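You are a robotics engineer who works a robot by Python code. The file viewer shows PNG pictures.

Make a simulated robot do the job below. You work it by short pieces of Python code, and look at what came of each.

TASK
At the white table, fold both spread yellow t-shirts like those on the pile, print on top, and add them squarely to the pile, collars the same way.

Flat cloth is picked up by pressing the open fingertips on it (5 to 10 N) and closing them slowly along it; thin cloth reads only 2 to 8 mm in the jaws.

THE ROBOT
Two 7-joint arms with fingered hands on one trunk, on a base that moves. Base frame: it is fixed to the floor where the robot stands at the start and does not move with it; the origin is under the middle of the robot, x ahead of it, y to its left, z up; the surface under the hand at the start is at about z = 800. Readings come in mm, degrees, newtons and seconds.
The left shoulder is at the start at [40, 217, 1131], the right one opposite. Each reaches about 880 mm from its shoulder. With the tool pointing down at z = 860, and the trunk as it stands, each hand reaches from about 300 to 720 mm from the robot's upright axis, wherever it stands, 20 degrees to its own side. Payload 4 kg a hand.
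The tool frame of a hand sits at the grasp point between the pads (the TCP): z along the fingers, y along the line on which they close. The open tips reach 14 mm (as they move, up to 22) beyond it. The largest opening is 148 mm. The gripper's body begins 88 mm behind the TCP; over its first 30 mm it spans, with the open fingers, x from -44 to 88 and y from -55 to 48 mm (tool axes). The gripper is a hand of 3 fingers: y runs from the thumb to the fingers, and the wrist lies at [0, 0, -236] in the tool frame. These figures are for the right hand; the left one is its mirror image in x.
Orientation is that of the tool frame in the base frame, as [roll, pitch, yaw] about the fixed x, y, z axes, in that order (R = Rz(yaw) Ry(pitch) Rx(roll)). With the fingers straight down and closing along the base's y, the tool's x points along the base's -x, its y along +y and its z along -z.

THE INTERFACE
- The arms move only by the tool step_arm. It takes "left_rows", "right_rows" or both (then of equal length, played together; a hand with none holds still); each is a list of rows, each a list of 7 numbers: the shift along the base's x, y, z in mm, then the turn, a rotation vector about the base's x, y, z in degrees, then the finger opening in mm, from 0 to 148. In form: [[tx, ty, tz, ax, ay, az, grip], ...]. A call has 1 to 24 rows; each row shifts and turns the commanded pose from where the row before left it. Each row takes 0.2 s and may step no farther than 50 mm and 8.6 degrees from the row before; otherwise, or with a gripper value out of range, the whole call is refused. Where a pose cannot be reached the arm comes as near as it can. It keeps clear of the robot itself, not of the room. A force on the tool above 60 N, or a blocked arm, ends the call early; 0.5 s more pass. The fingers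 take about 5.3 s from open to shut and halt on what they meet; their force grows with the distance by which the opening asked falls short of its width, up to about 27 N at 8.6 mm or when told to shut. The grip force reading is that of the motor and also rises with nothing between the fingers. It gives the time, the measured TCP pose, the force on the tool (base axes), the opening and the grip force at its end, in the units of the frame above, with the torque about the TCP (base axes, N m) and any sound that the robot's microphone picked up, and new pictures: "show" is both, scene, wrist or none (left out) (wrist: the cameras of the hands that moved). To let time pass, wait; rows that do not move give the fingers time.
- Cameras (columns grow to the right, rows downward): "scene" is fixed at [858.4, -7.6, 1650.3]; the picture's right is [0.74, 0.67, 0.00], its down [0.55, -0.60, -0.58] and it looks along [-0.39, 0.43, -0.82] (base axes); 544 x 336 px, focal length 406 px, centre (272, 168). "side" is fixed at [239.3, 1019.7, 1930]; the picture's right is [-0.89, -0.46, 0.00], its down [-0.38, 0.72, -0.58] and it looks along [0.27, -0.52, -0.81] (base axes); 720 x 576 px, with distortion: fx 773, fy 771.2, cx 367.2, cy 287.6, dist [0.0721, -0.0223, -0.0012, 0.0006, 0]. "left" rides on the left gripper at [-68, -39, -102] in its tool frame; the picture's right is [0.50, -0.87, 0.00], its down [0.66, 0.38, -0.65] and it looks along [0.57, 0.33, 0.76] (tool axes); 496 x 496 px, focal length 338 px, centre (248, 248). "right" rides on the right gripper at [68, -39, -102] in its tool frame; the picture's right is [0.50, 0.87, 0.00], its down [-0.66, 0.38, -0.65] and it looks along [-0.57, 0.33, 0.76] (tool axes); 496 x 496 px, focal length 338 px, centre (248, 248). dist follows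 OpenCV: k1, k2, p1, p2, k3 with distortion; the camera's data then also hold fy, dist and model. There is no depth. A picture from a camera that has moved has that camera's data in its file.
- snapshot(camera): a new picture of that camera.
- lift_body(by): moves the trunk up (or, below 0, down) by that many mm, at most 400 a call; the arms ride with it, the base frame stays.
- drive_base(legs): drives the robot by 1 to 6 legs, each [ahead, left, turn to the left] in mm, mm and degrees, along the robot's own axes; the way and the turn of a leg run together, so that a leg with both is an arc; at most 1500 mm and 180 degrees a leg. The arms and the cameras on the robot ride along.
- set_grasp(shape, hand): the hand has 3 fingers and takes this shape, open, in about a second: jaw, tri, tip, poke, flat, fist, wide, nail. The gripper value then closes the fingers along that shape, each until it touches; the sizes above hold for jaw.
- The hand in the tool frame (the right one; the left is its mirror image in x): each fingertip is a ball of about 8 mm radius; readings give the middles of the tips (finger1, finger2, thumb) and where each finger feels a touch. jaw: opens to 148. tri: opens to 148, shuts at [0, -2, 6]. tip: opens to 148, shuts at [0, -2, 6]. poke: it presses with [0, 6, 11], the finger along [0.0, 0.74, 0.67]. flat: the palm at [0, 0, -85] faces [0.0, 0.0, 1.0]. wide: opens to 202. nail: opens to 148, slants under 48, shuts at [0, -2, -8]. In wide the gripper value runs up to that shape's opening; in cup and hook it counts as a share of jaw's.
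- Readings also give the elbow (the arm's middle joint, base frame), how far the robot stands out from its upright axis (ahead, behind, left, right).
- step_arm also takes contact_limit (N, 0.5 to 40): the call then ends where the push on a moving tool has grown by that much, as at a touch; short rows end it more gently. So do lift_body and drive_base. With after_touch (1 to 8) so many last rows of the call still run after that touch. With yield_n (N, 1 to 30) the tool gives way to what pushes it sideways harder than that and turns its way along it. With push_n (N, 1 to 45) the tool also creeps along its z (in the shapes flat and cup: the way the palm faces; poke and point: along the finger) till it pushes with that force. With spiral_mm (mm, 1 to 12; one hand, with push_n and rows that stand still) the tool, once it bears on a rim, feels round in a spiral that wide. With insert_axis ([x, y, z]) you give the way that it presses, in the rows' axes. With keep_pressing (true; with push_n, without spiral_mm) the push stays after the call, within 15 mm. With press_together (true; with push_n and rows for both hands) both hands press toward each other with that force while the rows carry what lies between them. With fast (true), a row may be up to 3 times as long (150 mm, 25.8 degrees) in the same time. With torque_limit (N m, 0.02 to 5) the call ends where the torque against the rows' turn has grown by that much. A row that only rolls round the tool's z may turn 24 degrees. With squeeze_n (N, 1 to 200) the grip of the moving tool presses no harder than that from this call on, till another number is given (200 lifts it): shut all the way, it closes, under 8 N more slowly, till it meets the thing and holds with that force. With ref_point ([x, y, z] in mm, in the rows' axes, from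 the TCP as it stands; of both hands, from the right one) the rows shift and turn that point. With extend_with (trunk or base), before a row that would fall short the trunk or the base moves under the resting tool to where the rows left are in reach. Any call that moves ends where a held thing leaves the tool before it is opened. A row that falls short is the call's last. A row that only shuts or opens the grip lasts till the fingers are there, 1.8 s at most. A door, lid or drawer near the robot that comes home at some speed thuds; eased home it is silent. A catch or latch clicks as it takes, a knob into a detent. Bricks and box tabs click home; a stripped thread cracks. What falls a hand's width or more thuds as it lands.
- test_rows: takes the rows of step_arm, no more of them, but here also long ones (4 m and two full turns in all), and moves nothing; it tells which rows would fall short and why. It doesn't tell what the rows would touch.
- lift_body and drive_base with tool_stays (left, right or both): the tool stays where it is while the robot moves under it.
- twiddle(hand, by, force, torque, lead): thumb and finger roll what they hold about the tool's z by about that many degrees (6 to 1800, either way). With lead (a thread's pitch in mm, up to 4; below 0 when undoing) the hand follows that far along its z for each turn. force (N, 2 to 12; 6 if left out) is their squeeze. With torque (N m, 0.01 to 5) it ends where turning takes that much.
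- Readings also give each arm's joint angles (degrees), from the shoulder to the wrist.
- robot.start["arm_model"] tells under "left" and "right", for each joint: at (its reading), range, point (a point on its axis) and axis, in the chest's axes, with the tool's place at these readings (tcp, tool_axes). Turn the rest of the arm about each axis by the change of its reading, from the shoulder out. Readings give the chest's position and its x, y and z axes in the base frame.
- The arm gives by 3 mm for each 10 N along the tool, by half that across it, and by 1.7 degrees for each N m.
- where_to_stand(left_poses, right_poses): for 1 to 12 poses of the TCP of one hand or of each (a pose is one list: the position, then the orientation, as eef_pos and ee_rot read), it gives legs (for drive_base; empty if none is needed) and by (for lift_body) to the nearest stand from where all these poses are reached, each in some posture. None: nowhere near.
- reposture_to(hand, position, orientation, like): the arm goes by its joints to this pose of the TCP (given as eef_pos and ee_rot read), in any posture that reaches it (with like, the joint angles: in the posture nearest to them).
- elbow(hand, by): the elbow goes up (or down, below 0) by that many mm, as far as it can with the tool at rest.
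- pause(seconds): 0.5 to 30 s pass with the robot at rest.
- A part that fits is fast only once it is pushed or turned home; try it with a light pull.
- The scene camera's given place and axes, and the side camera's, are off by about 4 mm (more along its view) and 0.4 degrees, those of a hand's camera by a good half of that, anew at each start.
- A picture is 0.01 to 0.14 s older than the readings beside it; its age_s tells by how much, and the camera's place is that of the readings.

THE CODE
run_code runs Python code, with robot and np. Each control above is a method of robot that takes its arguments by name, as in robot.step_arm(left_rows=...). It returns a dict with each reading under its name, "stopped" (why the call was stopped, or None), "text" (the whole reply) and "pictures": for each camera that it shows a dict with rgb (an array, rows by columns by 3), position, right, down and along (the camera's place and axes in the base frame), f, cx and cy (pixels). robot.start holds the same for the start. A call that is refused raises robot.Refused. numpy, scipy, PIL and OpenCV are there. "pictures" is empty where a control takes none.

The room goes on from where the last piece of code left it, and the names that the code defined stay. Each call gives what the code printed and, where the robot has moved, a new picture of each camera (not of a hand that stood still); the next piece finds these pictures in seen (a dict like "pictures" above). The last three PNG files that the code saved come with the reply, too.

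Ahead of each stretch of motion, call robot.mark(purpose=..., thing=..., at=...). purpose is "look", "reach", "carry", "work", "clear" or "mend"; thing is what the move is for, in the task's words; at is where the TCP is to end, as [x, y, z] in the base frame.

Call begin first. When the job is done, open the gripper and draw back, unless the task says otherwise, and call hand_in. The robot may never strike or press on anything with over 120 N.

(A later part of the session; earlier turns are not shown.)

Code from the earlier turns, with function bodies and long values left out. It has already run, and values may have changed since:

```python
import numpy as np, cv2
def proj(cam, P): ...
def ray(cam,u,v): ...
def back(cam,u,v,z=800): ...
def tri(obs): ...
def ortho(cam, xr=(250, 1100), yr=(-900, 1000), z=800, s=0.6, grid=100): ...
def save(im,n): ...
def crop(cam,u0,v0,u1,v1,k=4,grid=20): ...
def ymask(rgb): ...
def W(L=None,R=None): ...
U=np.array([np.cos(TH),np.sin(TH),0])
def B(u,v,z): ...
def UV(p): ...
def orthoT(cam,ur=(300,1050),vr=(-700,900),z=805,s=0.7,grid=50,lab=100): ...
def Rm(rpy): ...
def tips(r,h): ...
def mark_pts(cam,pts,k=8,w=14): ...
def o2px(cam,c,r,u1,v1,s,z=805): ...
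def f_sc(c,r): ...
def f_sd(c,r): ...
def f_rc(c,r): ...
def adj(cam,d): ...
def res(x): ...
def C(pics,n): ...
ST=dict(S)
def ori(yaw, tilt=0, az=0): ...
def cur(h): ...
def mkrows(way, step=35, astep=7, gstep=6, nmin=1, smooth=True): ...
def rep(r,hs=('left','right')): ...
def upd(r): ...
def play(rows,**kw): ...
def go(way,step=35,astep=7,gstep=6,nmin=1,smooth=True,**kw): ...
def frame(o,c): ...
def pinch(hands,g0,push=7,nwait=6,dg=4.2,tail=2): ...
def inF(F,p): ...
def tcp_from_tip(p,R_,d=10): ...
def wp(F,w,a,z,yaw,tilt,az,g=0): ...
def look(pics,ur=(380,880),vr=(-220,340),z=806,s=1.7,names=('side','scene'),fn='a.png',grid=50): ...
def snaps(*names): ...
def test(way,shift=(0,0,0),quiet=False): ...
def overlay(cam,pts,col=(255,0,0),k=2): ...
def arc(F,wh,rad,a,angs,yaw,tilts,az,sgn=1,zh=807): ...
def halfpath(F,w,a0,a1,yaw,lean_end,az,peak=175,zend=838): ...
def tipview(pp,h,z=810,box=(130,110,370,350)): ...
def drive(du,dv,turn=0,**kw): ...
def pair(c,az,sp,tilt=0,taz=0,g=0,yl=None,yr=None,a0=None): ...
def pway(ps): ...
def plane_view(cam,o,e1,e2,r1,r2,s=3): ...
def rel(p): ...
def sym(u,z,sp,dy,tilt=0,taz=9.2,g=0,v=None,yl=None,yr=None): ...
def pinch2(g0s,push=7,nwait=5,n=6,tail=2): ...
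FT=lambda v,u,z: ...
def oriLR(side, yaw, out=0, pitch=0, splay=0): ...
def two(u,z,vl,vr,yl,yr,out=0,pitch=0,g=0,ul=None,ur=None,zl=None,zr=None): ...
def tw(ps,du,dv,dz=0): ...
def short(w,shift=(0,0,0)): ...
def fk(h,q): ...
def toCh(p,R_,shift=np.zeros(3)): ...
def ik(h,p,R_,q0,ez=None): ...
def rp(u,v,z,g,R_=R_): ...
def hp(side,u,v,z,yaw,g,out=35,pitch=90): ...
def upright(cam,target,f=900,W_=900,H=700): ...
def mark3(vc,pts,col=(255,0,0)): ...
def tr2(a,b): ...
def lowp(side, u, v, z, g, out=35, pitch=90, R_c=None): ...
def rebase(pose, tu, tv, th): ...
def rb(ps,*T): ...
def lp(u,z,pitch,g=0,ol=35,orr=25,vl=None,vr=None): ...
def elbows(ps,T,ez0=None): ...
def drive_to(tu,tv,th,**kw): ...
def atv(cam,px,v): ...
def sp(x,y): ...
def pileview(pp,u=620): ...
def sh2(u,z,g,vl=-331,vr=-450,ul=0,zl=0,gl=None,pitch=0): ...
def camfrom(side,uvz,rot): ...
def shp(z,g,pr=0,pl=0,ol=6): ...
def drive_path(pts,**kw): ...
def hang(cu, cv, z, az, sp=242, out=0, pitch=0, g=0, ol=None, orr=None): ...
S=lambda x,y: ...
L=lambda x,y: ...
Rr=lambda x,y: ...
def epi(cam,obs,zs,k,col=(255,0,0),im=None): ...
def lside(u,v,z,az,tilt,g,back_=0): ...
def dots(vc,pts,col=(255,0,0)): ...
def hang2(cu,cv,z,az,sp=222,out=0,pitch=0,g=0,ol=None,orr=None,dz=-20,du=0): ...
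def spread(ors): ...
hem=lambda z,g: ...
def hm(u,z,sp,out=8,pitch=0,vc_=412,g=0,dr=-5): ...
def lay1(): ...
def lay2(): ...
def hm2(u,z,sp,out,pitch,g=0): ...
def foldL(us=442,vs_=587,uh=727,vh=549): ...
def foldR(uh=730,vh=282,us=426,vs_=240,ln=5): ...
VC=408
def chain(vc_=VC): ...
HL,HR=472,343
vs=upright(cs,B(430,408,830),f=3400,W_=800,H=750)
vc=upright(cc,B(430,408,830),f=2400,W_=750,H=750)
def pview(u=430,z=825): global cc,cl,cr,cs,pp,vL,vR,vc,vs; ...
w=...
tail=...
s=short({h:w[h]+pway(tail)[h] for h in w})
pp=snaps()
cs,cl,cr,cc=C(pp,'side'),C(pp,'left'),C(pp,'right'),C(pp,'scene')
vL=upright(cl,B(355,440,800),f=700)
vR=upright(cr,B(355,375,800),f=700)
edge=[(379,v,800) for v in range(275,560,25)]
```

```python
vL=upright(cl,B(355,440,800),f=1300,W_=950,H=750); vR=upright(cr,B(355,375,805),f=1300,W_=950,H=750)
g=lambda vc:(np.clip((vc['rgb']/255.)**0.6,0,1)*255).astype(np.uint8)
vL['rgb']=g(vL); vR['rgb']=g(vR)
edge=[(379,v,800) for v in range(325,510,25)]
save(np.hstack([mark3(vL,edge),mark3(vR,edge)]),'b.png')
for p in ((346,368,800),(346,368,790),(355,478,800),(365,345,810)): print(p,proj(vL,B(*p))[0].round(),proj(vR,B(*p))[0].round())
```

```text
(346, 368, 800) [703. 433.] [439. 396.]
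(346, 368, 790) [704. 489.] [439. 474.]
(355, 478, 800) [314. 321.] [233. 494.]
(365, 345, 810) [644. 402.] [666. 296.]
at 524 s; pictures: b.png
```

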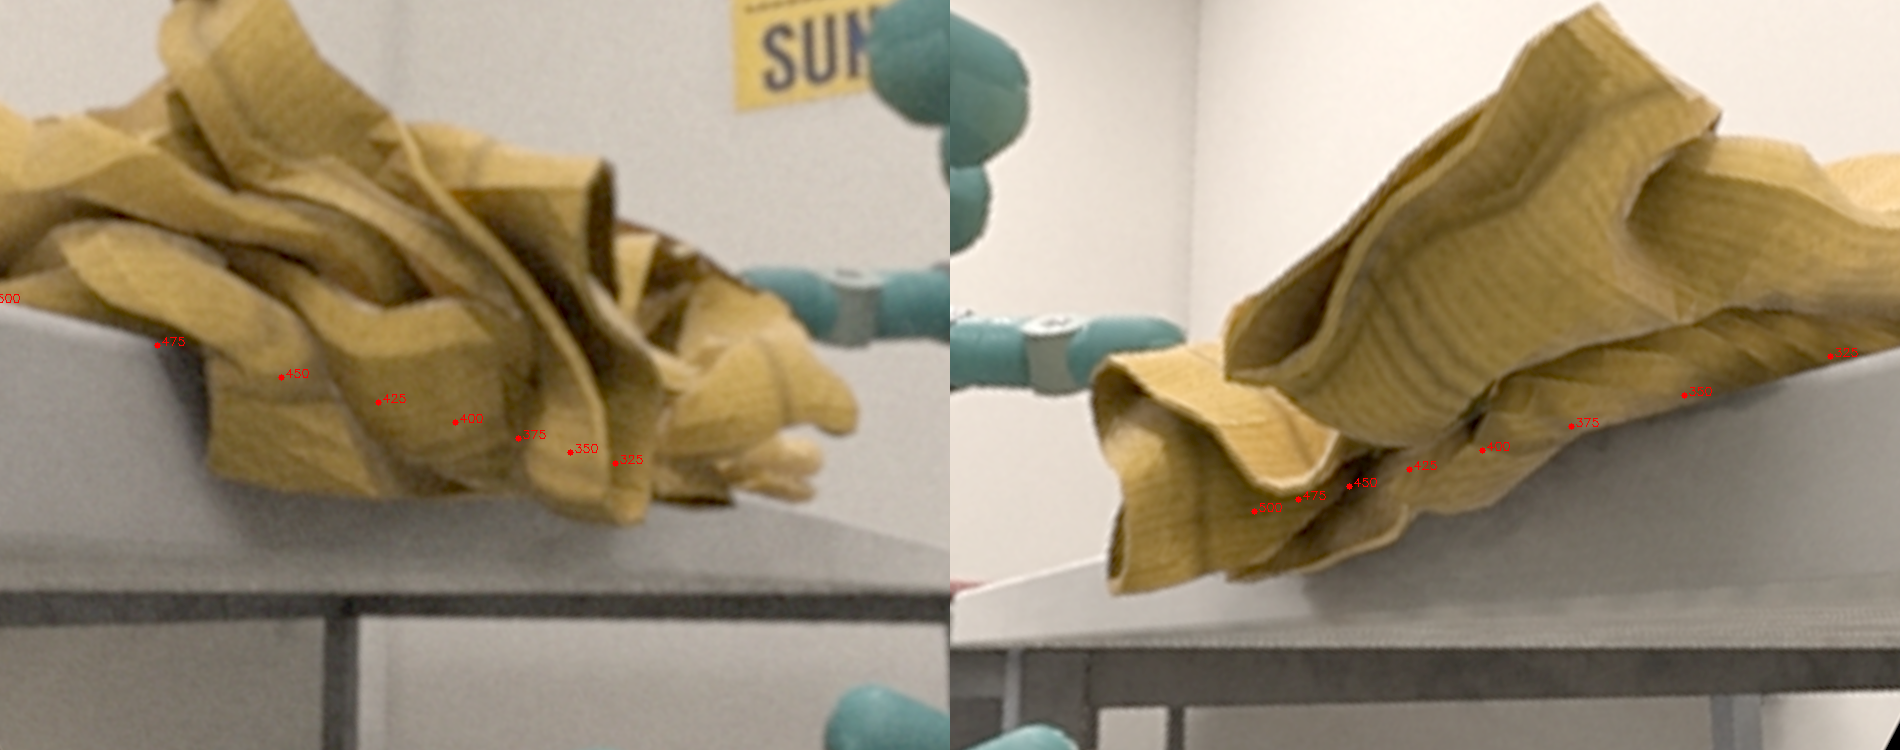

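```python
def twotip(u,z,pitch,v=VC,g=104):
    # left hand, thumb far; the middle between its two fingertips at (u,v,z)
    R_=oriLR('left',99.2,0,pitch); return (B(u,v,z)-R_.apply([0,29.5,6]),R_,g)
Rhold=lowp('right',300,335,750,104)
for pit in (12,18,25):
    w=[lowp('left',300,500,800,104),hp('left',330,500,900,130,104,25,60),twotip(420,880,25),twotip(445,835,12),twotip(490,835,12),twotip(530,880,pit),twotip(580,860,pit),twotip(580,811,pit),twotip(500,811,pit)]
    print(pit,short({'left':w}))
print(ST['left_fingertips'])
```

```text
12 left hand would fall short: row 6, 7, 8, 9 (row 6: the arm is stretched; short by 4.0 mm and 0.0 degrees
18 left hand would fall short: row 7, 8 (row 7: the arm is stretched; short by 31.0 mm and 0.0 degrees
25 left hand would fall short: row 8 (row 8: the arm is stretched; short by 43.0 mm and 0.0 degrees
[[-51.3, 29.6, 5.9], [50.4, 29.7, 6.1], [0.5, -59.9, 6.8]]
at 524 s; pictures: scene, side
```

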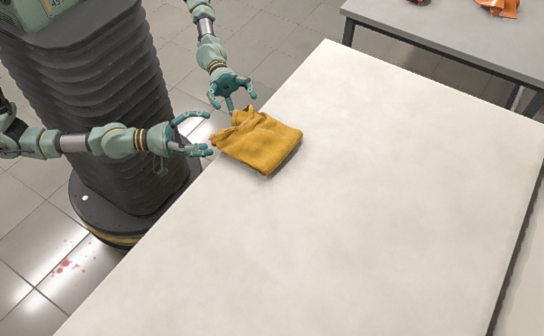

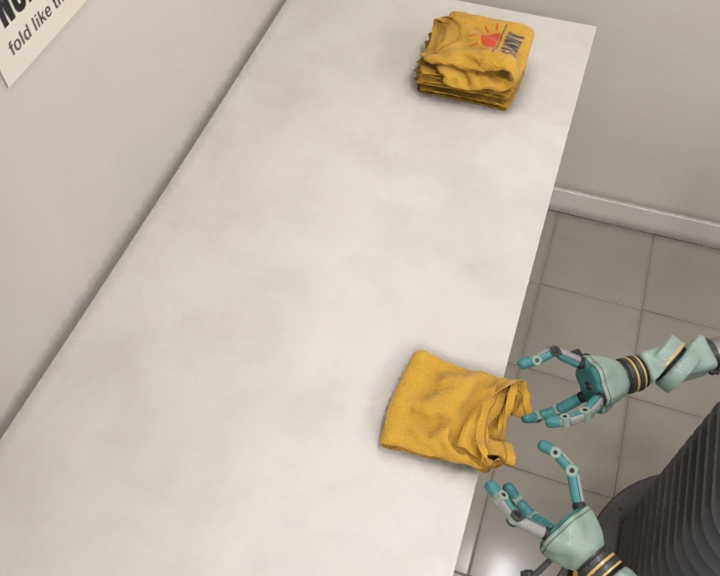

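```python
w=[lowp('left',300,500,775,104),hp('left',300,505,880,140,104,30,75),hp('left',380,470,925,112,104,12,40),twotip(430,885,18),twotip(442,850,12)]
s=short({'left':w+[twotip(445,828,12),twotip(490,828,12)]}); print(s); assert 'short' not in s
robot.mark(purpose='mend',thing='second yellow t-shirt (shift the packet at the table edge)',at=[float(x) for x in w[-1][0]])
r=go({'left':w},step=30,astep=8)
assert not r['stopped']
r=go({'left':[twotip(443,832,12)]},step=6)
print([UV(t).round(0) for t in tips(ST,'left')],r.get('left_touch'))
pview()
```

```text
every row is in reach
t 528.0 stopped None base [-208.9, 323.4, 9.4]
  left uvz [469.9 407.6 861.7] rot [-168.0, 0.2, -80.9] F [0.0, 0.9, -0.1] w 102.5 gf 0.0 elb [135.0, 652.0, 1105.0] q [77.2, 12.3, -83.0, 69.3, 97.2, -99.7, -92.6]
t 529.2 stopped None base [-208.9, 323.4, 9.4]
  left uvz [471.4 408.8 845.2] rot [-168.0, 0.2, -80.8] F [0.6, 1.2, 0.3] w 102.5 gf 0.1 elb [134.0, 649.0, 1094.0] q [75.6, 12.0, -82.9, 67.9, 95.1, -97.9, -94.2]
[array([444., 460., 833.]), array([444., 358., 833.]), array([531., 408., 851.])] None
at 529 s; pictures: scene, left, side, a.png, b.png, c.png
```

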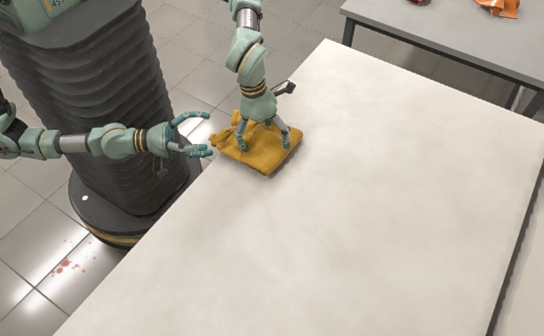

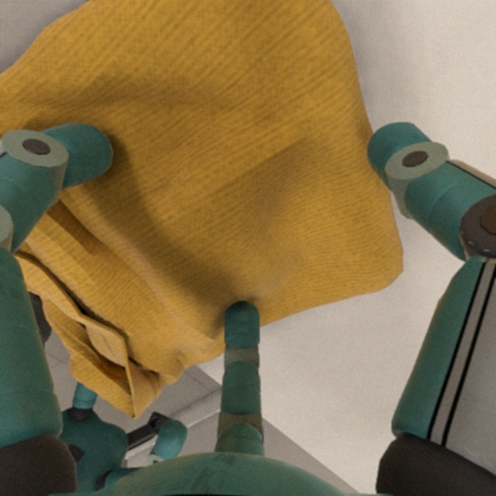

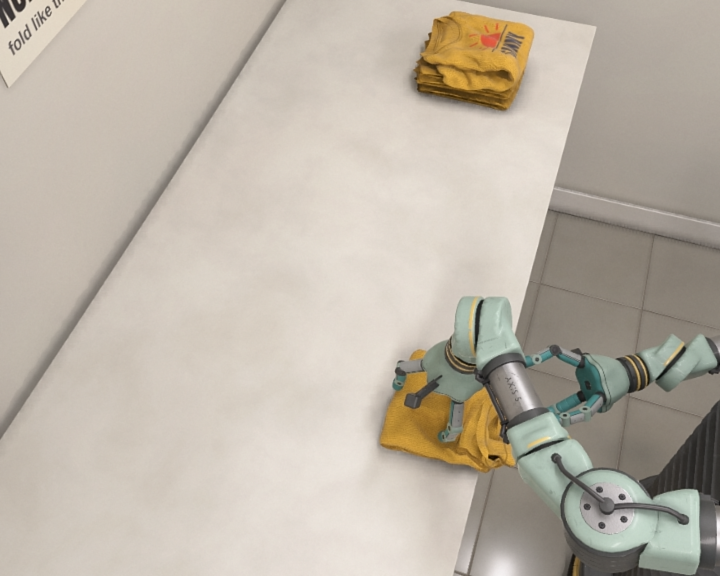

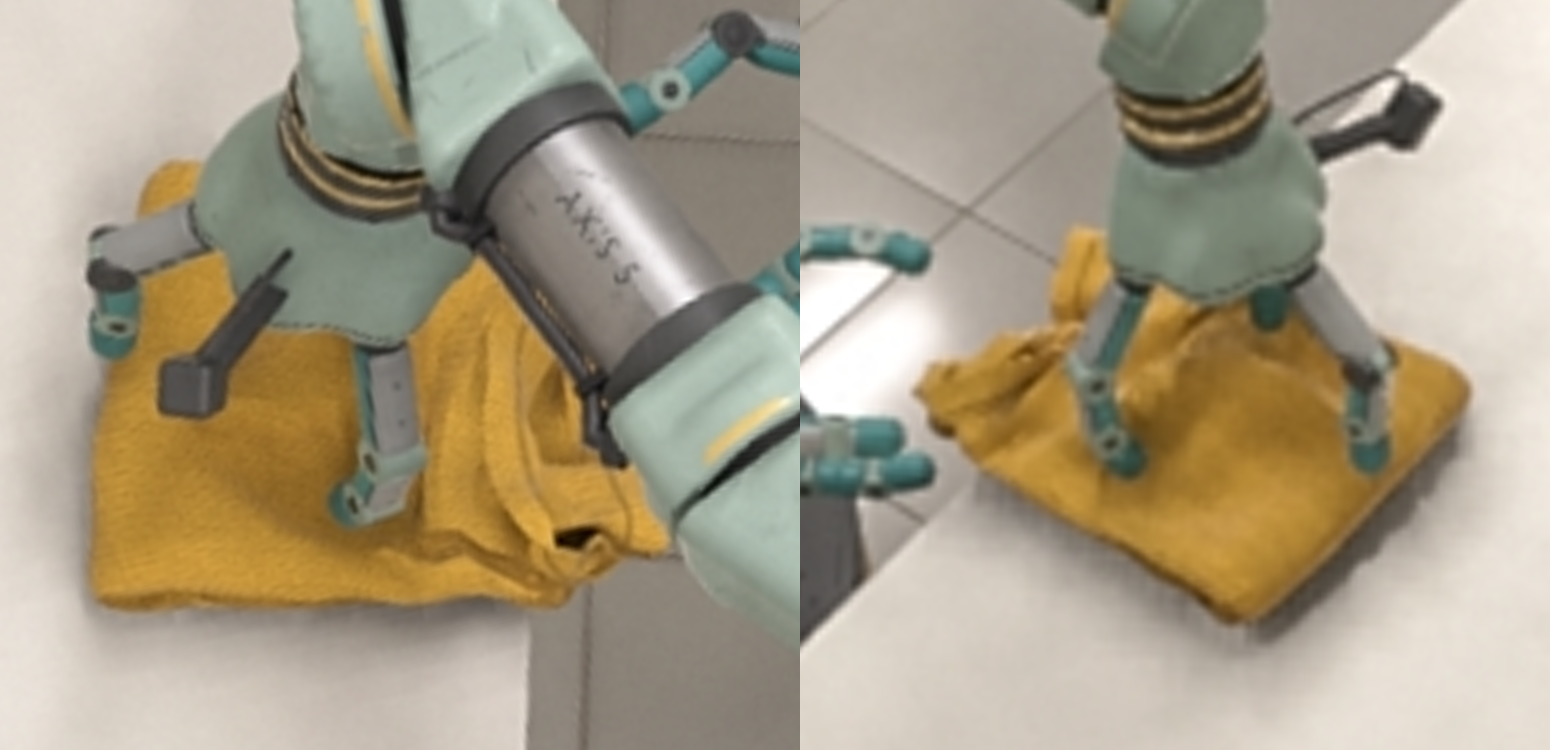

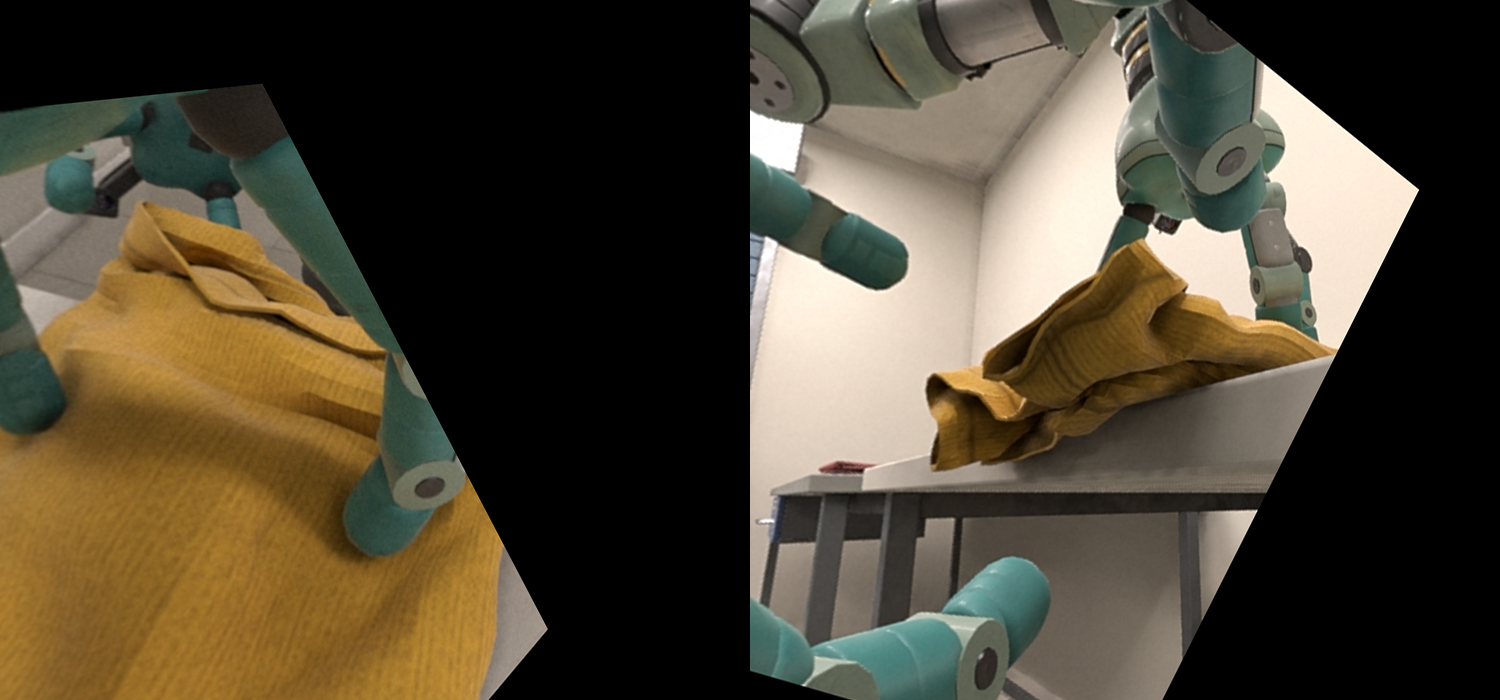

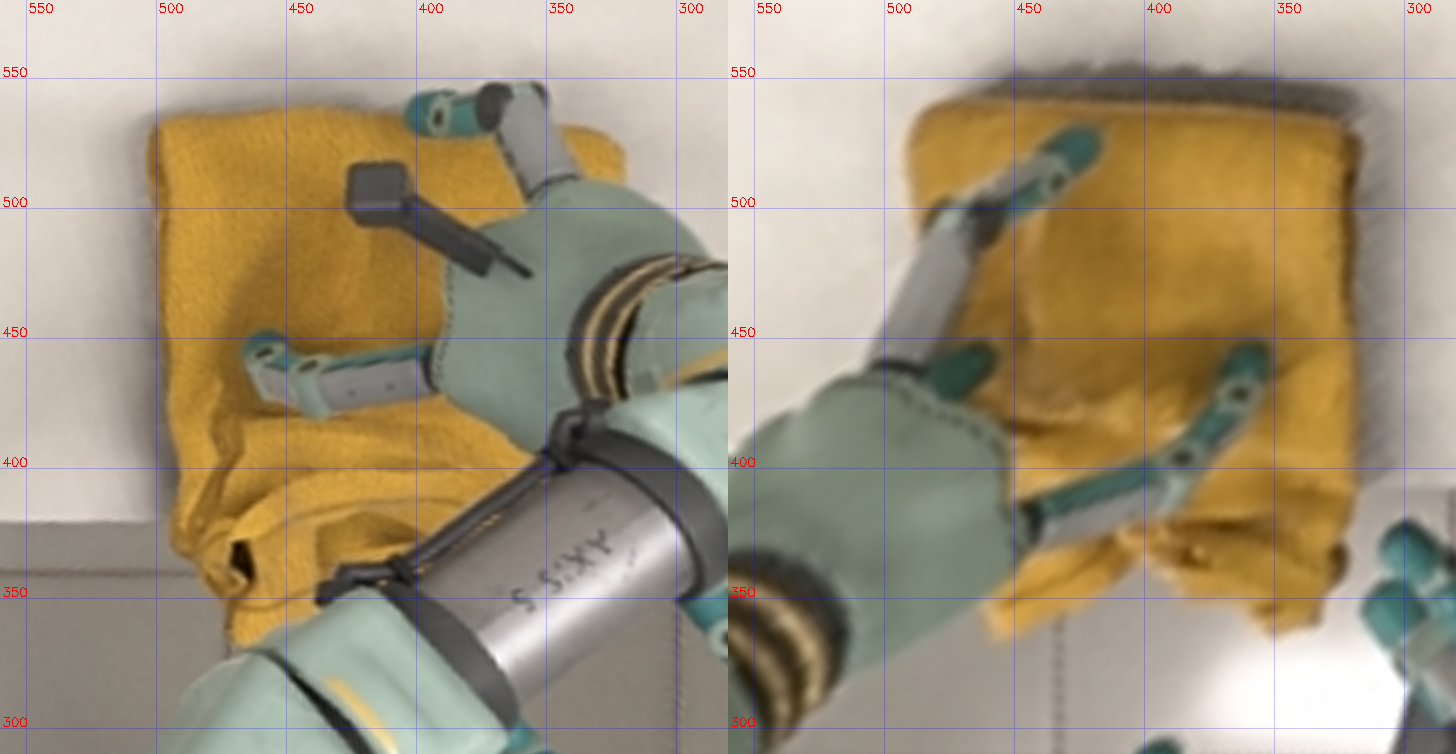

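```python
vR0=upright(cr,B(370,375,805),f=1100,W_=950,H=600); s0=orthoT(cs,(290,580),(280,560),825,2.6,grid=25,lab=50)
r=go({'left':[twotip(444,826,12),twotip(462,826,12)]},step=6,smooth=False)
pp=snaps(); cs,cl,cr,cc=C(pp,'side'),C(pp,'left'),C(pp,'right'),C(pp,'scene')
vR1=upright(cr,B(370,375,805),f=1100,W_=950,H=600)
save(np.hstack([g(vR0),g(vR1)]),'a.png')
save(np.hstack([s0,orthoT(cs,(290,580),(280,560),825,2.6,grid=25,lab=50)]),'b.png')
```

```text
t 531.3 stopped None base [-208.9, 323.4, 9.4]
  left uvz [489.2 408.1 838. ] rot [-168.0, -0.2, -80.8] F [-1.3, 0.9, 0.1] w 104.9 gf 0.1 elb [137.0, 634.0, 1091.0] q [75.0, 9.6, -81.7, 60.7, 93.7, -95.5, -99.8]
at 531 s; pictures: scene, left, side, a.png, b.png
```

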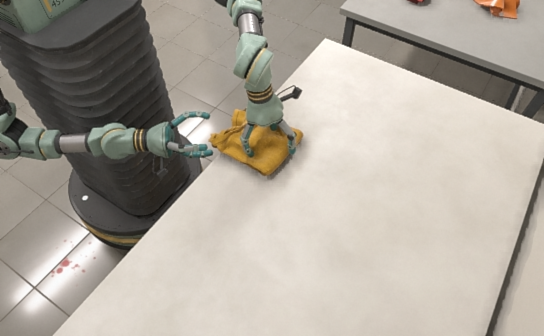

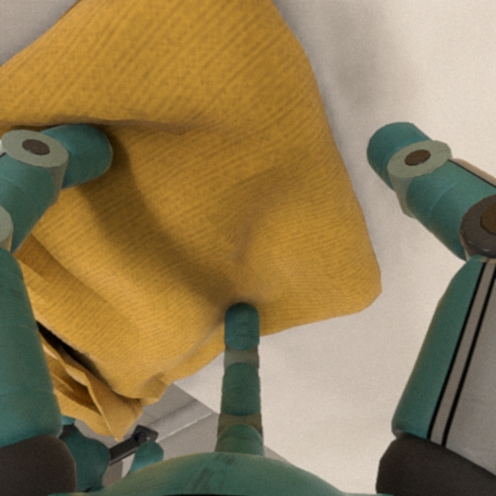

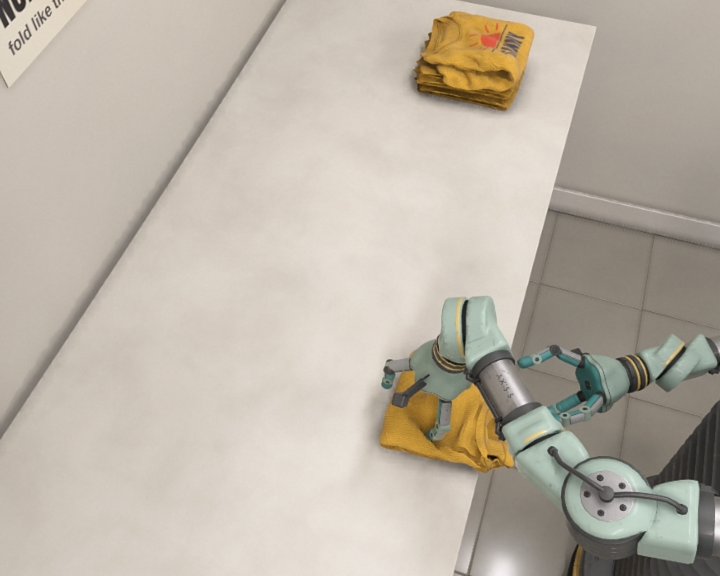

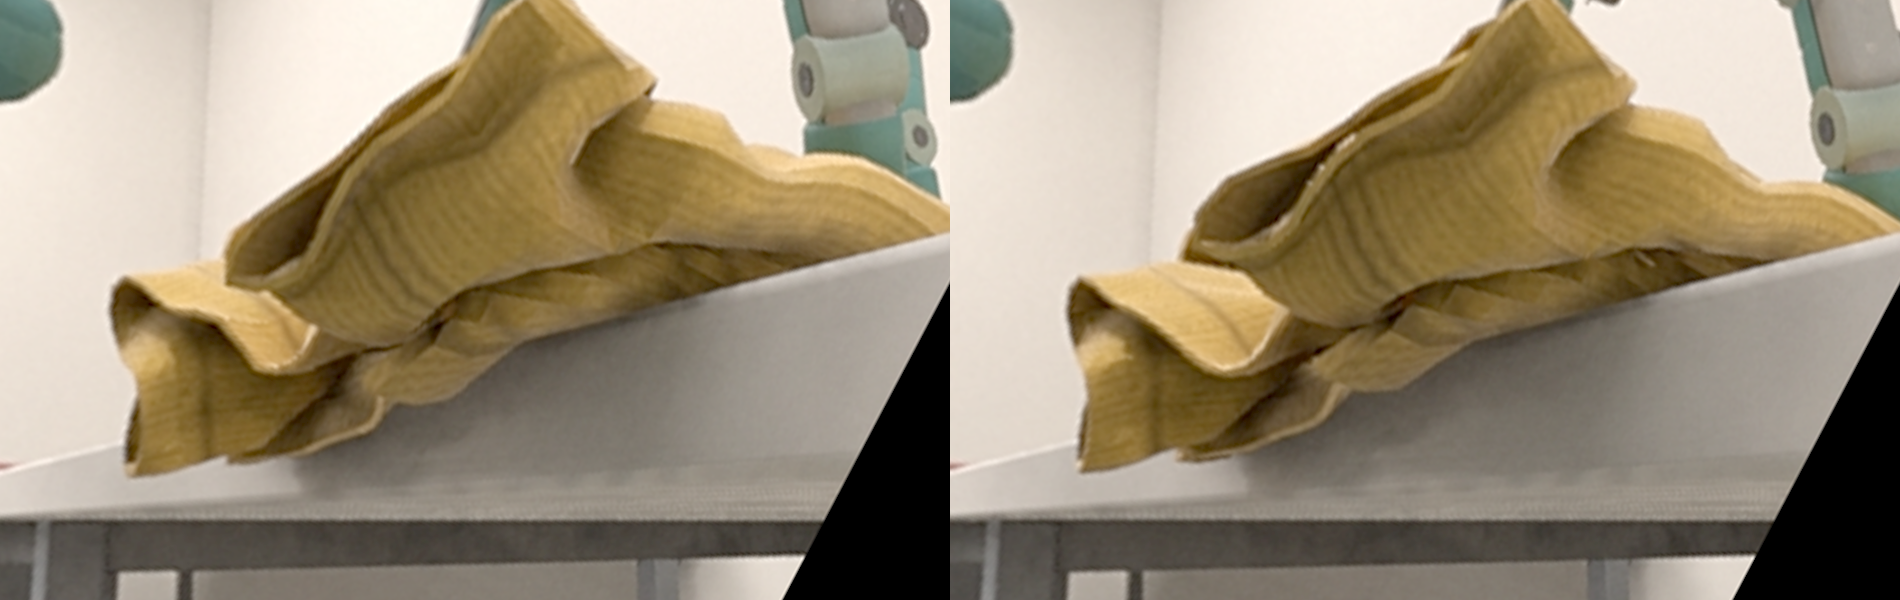

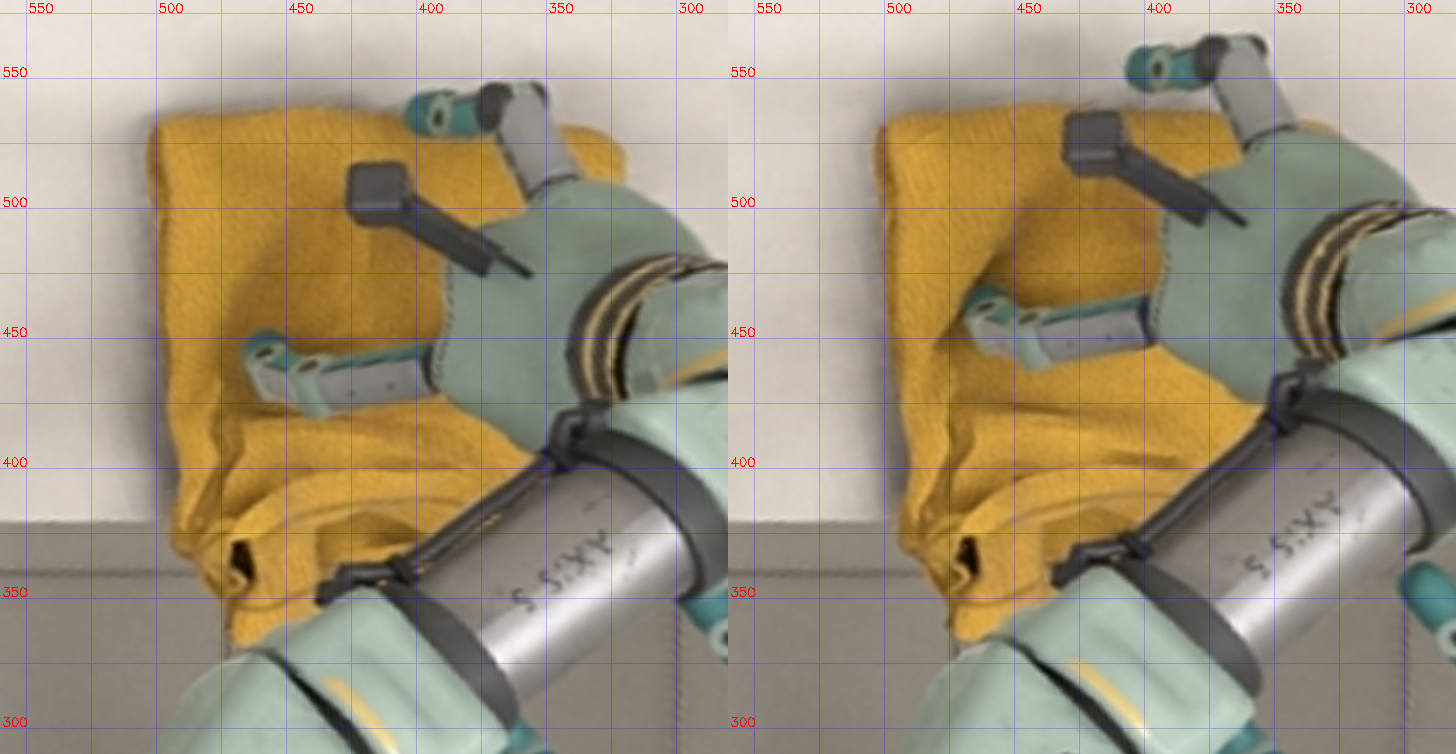

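```python
import linecache
pview(450,825)
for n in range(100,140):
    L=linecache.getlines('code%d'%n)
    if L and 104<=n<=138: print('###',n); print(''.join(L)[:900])
```

```text
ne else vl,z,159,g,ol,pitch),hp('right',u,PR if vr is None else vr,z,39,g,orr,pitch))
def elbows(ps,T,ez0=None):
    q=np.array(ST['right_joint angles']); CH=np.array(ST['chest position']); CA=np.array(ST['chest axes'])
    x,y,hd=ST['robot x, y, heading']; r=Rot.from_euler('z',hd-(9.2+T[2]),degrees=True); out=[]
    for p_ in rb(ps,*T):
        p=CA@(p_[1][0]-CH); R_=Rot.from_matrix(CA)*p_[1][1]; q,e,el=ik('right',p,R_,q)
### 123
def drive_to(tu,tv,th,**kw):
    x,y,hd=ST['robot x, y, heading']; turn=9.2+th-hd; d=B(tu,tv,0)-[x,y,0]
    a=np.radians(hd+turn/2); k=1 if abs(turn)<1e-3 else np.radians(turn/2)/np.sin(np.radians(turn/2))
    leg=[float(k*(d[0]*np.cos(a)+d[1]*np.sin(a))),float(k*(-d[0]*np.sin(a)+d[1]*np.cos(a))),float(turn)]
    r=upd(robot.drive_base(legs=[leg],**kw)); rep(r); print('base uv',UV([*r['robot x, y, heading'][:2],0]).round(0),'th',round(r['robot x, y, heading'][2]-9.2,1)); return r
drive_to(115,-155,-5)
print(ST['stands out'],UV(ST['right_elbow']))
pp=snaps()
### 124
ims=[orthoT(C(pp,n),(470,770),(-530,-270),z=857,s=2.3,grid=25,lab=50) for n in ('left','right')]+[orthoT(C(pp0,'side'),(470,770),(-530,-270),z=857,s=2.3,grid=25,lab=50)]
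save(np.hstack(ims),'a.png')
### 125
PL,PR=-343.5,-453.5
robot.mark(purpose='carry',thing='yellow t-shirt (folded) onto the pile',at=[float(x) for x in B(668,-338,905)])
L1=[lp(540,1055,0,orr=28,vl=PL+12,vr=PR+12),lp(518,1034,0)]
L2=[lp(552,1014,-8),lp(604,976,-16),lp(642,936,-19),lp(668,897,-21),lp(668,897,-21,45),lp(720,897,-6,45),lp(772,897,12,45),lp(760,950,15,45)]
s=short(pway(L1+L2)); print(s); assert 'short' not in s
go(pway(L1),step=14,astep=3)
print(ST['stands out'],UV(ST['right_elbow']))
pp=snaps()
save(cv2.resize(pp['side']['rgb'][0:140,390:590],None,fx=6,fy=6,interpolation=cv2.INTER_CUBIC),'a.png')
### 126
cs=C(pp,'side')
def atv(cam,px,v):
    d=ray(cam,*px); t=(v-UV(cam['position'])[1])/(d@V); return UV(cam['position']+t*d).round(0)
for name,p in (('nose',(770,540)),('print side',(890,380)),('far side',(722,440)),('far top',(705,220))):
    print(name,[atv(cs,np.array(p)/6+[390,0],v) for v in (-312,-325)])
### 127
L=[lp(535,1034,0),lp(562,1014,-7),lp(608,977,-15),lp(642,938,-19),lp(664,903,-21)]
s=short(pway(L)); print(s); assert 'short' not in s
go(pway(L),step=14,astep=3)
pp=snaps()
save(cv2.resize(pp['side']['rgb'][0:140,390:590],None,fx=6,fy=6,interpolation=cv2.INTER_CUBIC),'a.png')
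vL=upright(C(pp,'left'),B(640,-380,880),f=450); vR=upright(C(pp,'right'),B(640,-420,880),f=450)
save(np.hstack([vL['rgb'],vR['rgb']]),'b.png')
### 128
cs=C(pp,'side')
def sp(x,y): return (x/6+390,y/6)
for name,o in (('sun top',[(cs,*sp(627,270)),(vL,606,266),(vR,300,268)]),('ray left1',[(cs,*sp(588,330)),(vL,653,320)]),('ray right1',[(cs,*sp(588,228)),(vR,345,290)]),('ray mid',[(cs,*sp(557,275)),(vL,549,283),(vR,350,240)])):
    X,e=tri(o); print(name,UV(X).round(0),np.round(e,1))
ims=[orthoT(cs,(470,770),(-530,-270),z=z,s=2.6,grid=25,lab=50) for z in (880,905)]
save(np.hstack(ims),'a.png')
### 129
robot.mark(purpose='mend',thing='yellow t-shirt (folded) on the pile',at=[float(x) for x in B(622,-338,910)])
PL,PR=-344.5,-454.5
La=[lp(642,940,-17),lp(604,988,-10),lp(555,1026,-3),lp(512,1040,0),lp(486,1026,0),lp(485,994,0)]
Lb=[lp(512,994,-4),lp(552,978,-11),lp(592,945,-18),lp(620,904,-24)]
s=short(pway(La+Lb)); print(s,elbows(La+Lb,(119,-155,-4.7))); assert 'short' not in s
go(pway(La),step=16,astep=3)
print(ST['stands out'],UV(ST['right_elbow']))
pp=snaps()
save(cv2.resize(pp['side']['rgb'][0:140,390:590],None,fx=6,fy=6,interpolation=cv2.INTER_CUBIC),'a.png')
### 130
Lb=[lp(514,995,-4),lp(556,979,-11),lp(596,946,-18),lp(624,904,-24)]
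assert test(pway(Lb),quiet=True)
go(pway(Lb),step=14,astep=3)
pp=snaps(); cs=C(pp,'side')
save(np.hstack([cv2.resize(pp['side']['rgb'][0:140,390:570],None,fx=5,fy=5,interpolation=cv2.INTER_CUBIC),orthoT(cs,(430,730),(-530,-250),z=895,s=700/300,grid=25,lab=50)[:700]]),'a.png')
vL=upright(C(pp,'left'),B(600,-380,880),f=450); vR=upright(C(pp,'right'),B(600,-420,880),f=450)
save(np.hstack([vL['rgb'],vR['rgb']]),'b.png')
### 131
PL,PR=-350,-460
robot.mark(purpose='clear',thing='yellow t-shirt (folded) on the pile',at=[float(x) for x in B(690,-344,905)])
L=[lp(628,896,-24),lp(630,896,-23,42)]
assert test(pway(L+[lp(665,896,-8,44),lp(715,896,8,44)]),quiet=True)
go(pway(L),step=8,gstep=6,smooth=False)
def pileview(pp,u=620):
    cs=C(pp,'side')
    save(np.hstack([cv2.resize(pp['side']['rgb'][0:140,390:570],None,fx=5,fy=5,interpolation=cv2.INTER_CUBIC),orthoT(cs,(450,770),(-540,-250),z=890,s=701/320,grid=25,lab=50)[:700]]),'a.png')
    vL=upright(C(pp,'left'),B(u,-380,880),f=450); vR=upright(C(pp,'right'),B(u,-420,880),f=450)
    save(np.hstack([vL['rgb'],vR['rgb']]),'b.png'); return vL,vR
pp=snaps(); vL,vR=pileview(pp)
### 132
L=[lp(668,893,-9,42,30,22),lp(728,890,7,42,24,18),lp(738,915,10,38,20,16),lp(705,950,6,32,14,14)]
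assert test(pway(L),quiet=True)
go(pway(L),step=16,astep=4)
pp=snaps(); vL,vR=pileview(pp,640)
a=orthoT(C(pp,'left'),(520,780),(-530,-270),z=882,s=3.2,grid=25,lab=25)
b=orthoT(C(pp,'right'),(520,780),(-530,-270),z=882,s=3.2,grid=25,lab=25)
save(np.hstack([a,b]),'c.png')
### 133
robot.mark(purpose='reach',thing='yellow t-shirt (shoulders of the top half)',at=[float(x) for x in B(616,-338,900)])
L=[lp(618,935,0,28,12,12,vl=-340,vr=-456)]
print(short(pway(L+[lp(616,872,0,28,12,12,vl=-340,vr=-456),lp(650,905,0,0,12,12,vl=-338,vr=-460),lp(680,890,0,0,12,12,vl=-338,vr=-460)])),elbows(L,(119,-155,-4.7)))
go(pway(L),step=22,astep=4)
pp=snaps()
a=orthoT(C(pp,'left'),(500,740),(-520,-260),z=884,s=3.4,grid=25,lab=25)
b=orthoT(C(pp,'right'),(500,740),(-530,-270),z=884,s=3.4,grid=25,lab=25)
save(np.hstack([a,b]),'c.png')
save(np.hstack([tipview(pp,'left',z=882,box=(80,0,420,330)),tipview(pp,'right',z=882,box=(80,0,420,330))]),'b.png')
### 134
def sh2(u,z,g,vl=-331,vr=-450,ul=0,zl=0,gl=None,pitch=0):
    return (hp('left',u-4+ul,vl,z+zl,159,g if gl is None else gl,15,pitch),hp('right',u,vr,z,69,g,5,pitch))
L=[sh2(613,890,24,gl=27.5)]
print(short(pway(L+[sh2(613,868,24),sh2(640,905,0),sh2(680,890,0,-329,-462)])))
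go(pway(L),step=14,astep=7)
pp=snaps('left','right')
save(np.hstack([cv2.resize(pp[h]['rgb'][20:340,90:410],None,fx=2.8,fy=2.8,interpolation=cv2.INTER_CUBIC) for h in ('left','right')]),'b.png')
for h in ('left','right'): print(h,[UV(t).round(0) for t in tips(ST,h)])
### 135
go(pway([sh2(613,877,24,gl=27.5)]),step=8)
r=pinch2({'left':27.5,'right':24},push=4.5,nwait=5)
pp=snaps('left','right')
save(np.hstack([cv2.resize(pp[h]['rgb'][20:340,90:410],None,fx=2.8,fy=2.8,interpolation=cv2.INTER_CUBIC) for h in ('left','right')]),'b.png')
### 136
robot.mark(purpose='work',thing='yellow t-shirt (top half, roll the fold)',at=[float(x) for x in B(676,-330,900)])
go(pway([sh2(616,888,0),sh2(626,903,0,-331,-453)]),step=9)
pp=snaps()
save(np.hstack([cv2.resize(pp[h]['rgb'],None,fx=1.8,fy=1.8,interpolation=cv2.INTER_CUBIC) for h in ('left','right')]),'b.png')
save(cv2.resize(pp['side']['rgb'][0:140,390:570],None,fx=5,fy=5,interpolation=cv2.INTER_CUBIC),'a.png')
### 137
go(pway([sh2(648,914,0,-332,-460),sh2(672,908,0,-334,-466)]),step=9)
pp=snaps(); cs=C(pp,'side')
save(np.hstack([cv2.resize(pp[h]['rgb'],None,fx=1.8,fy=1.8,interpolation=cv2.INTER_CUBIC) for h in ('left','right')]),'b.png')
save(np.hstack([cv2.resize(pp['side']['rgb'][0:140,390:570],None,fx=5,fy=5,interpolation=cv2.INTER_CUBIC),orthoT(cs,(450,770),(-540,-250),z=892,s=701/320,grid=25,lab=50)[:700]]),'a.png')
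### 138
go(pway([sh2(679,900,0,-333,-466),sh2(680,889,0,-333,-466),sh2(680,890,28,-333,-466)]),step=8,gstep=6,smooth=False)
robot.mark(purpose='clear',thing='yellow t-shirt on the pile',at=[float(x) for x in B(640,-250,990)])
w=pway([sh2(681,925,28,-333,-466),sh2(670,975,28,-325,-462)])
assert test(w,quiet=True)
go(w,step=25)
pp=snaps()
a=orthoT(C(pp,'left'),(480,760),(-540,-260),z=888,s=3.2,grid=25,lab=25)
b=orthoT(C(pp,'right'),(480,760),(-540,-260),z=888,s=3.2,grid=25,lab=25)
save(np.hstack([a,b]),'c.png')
at 535 s; pictures: a.png, b.png, c.png
```

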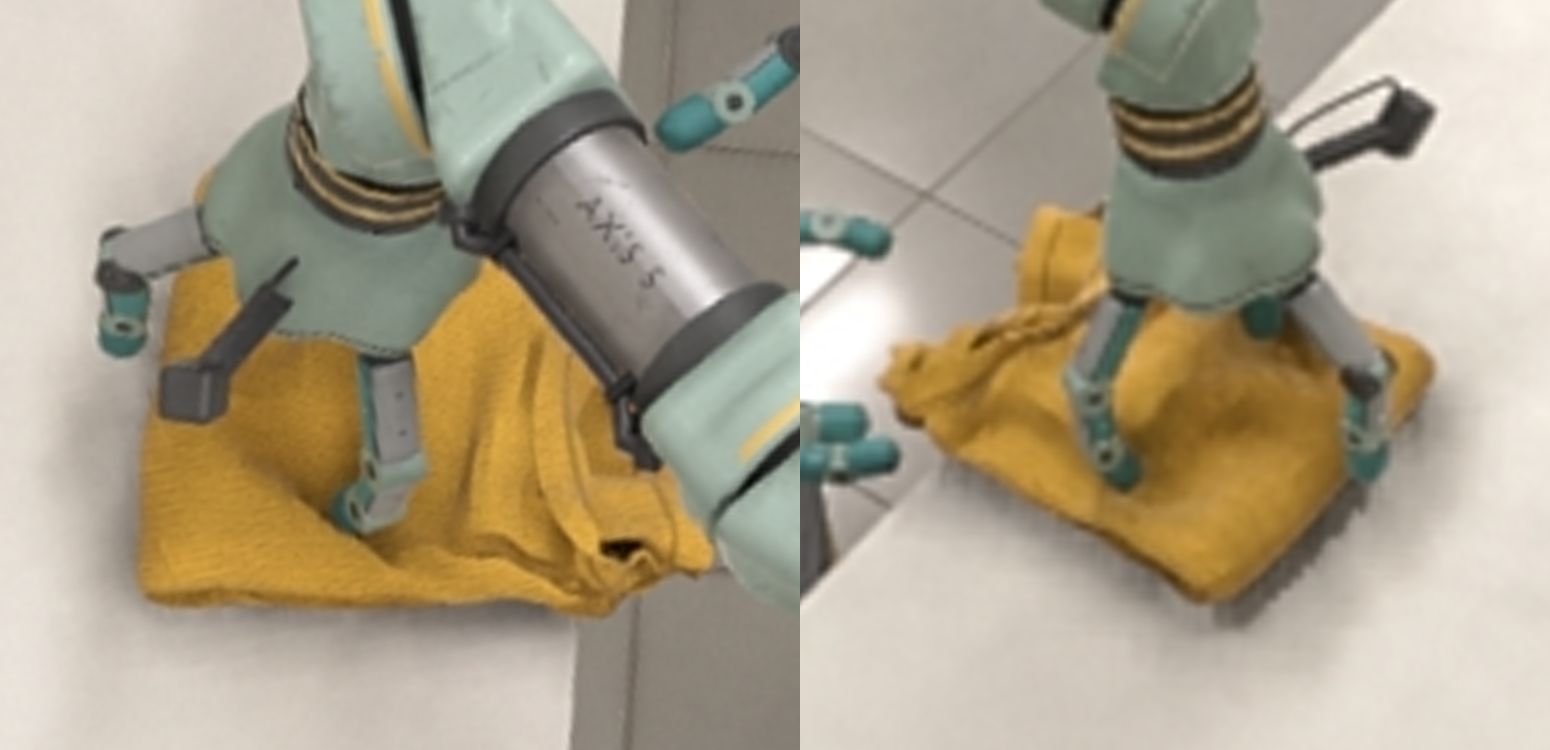

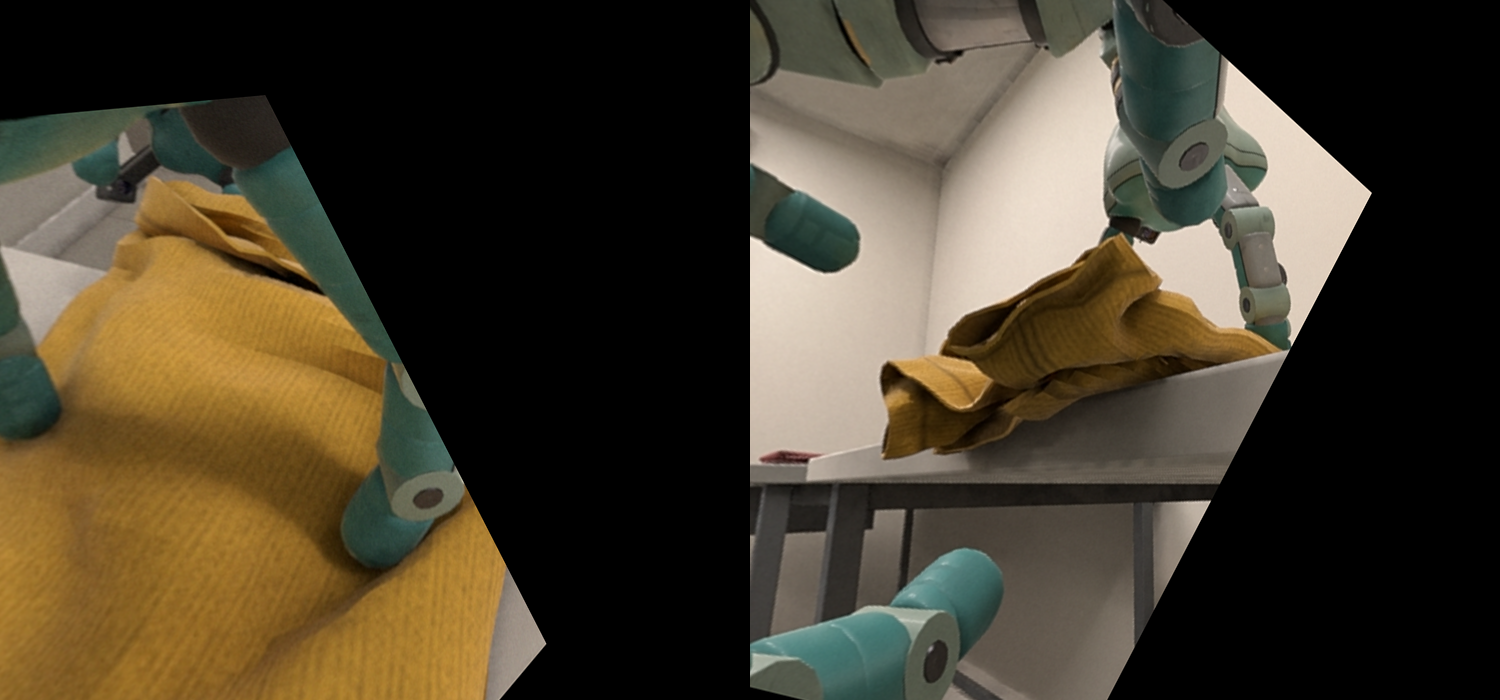

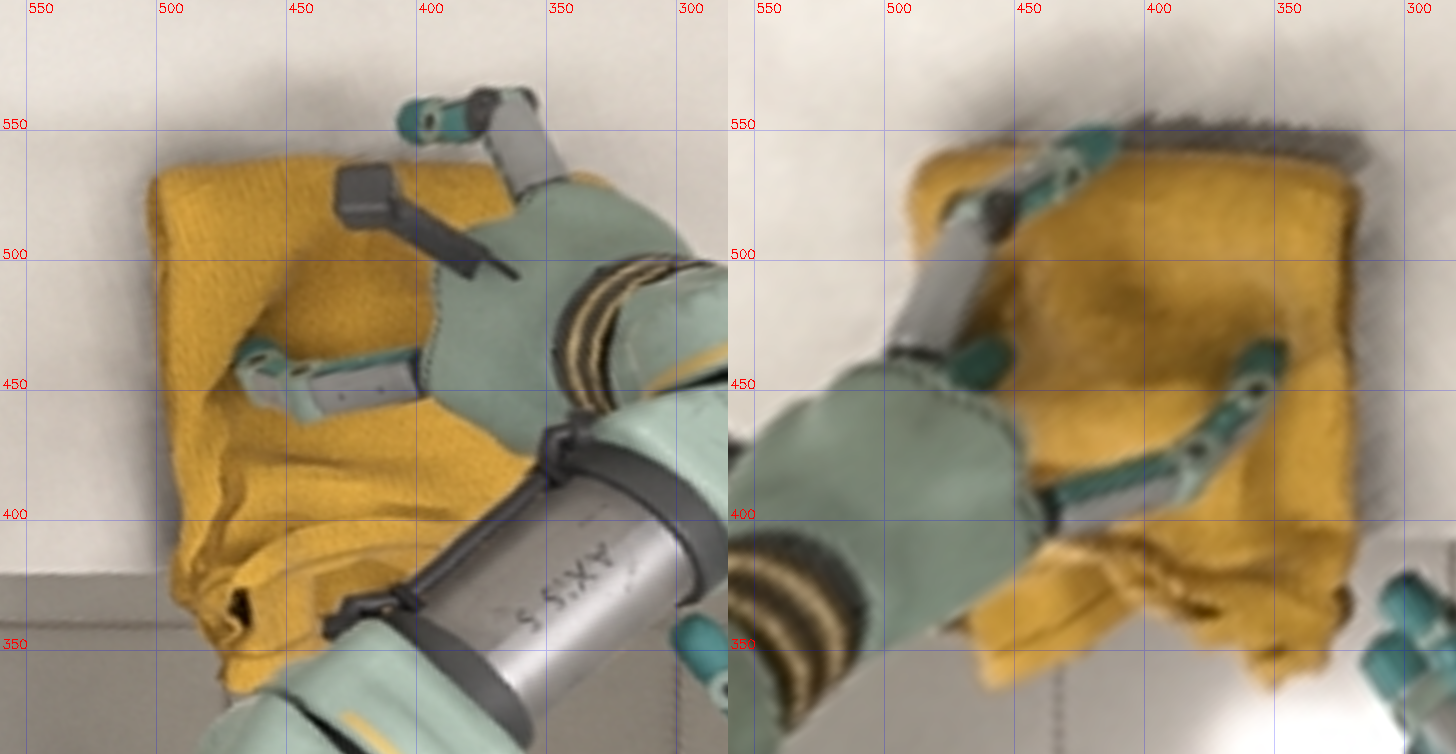

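```python
pp_before=pp; vR0=vR; vc0=vc
robot.mark(purpose='work',thing='yellow t-shirt (folded), slide it to the table edge',at=[float(x) for x in B(447,408,830)])
print(short({'left':[twotip(462,812,12),twotip(420,812,12)]}))
d=-5*U
rows=[[0,0,0,0,0,0,104.]]*5+[[float(d[0]),float(d[1]),0,0,0,0,104.]]*3
r=play({'left_rows':rows},push_n=6); rep(r,['left'])
print([UV(t).round(1) for t in tips(ST,'left')], r.get('left_touch'))
pview(450,825)
save(np.hstack([vR0['rgb'][150:560],vR['rgb'][150:560]]),'b.png')
```

```text
every row is in reach
t 537.4 stopped None base [-208.9, 323.4, 9.4]
  left uvz [478.3 408.  829.6] rot [-168.0, -0.3, -80.8] F [2.4, 1.9, 6.4] w 103.7 gf 0.0 elb [133.0, 642.0, 1084.0] q [73.9, 10.8, -82.2, 64.2, 92.9, -95.5, -97.5]
[array([451.2, 459.7, 816.9]), array([451.5, 355.7, 818.4]), array([538.3, 407.5, 835.4])] None
at 537 s; pictures: scene, left, side, a.png, c.png, b.png
```

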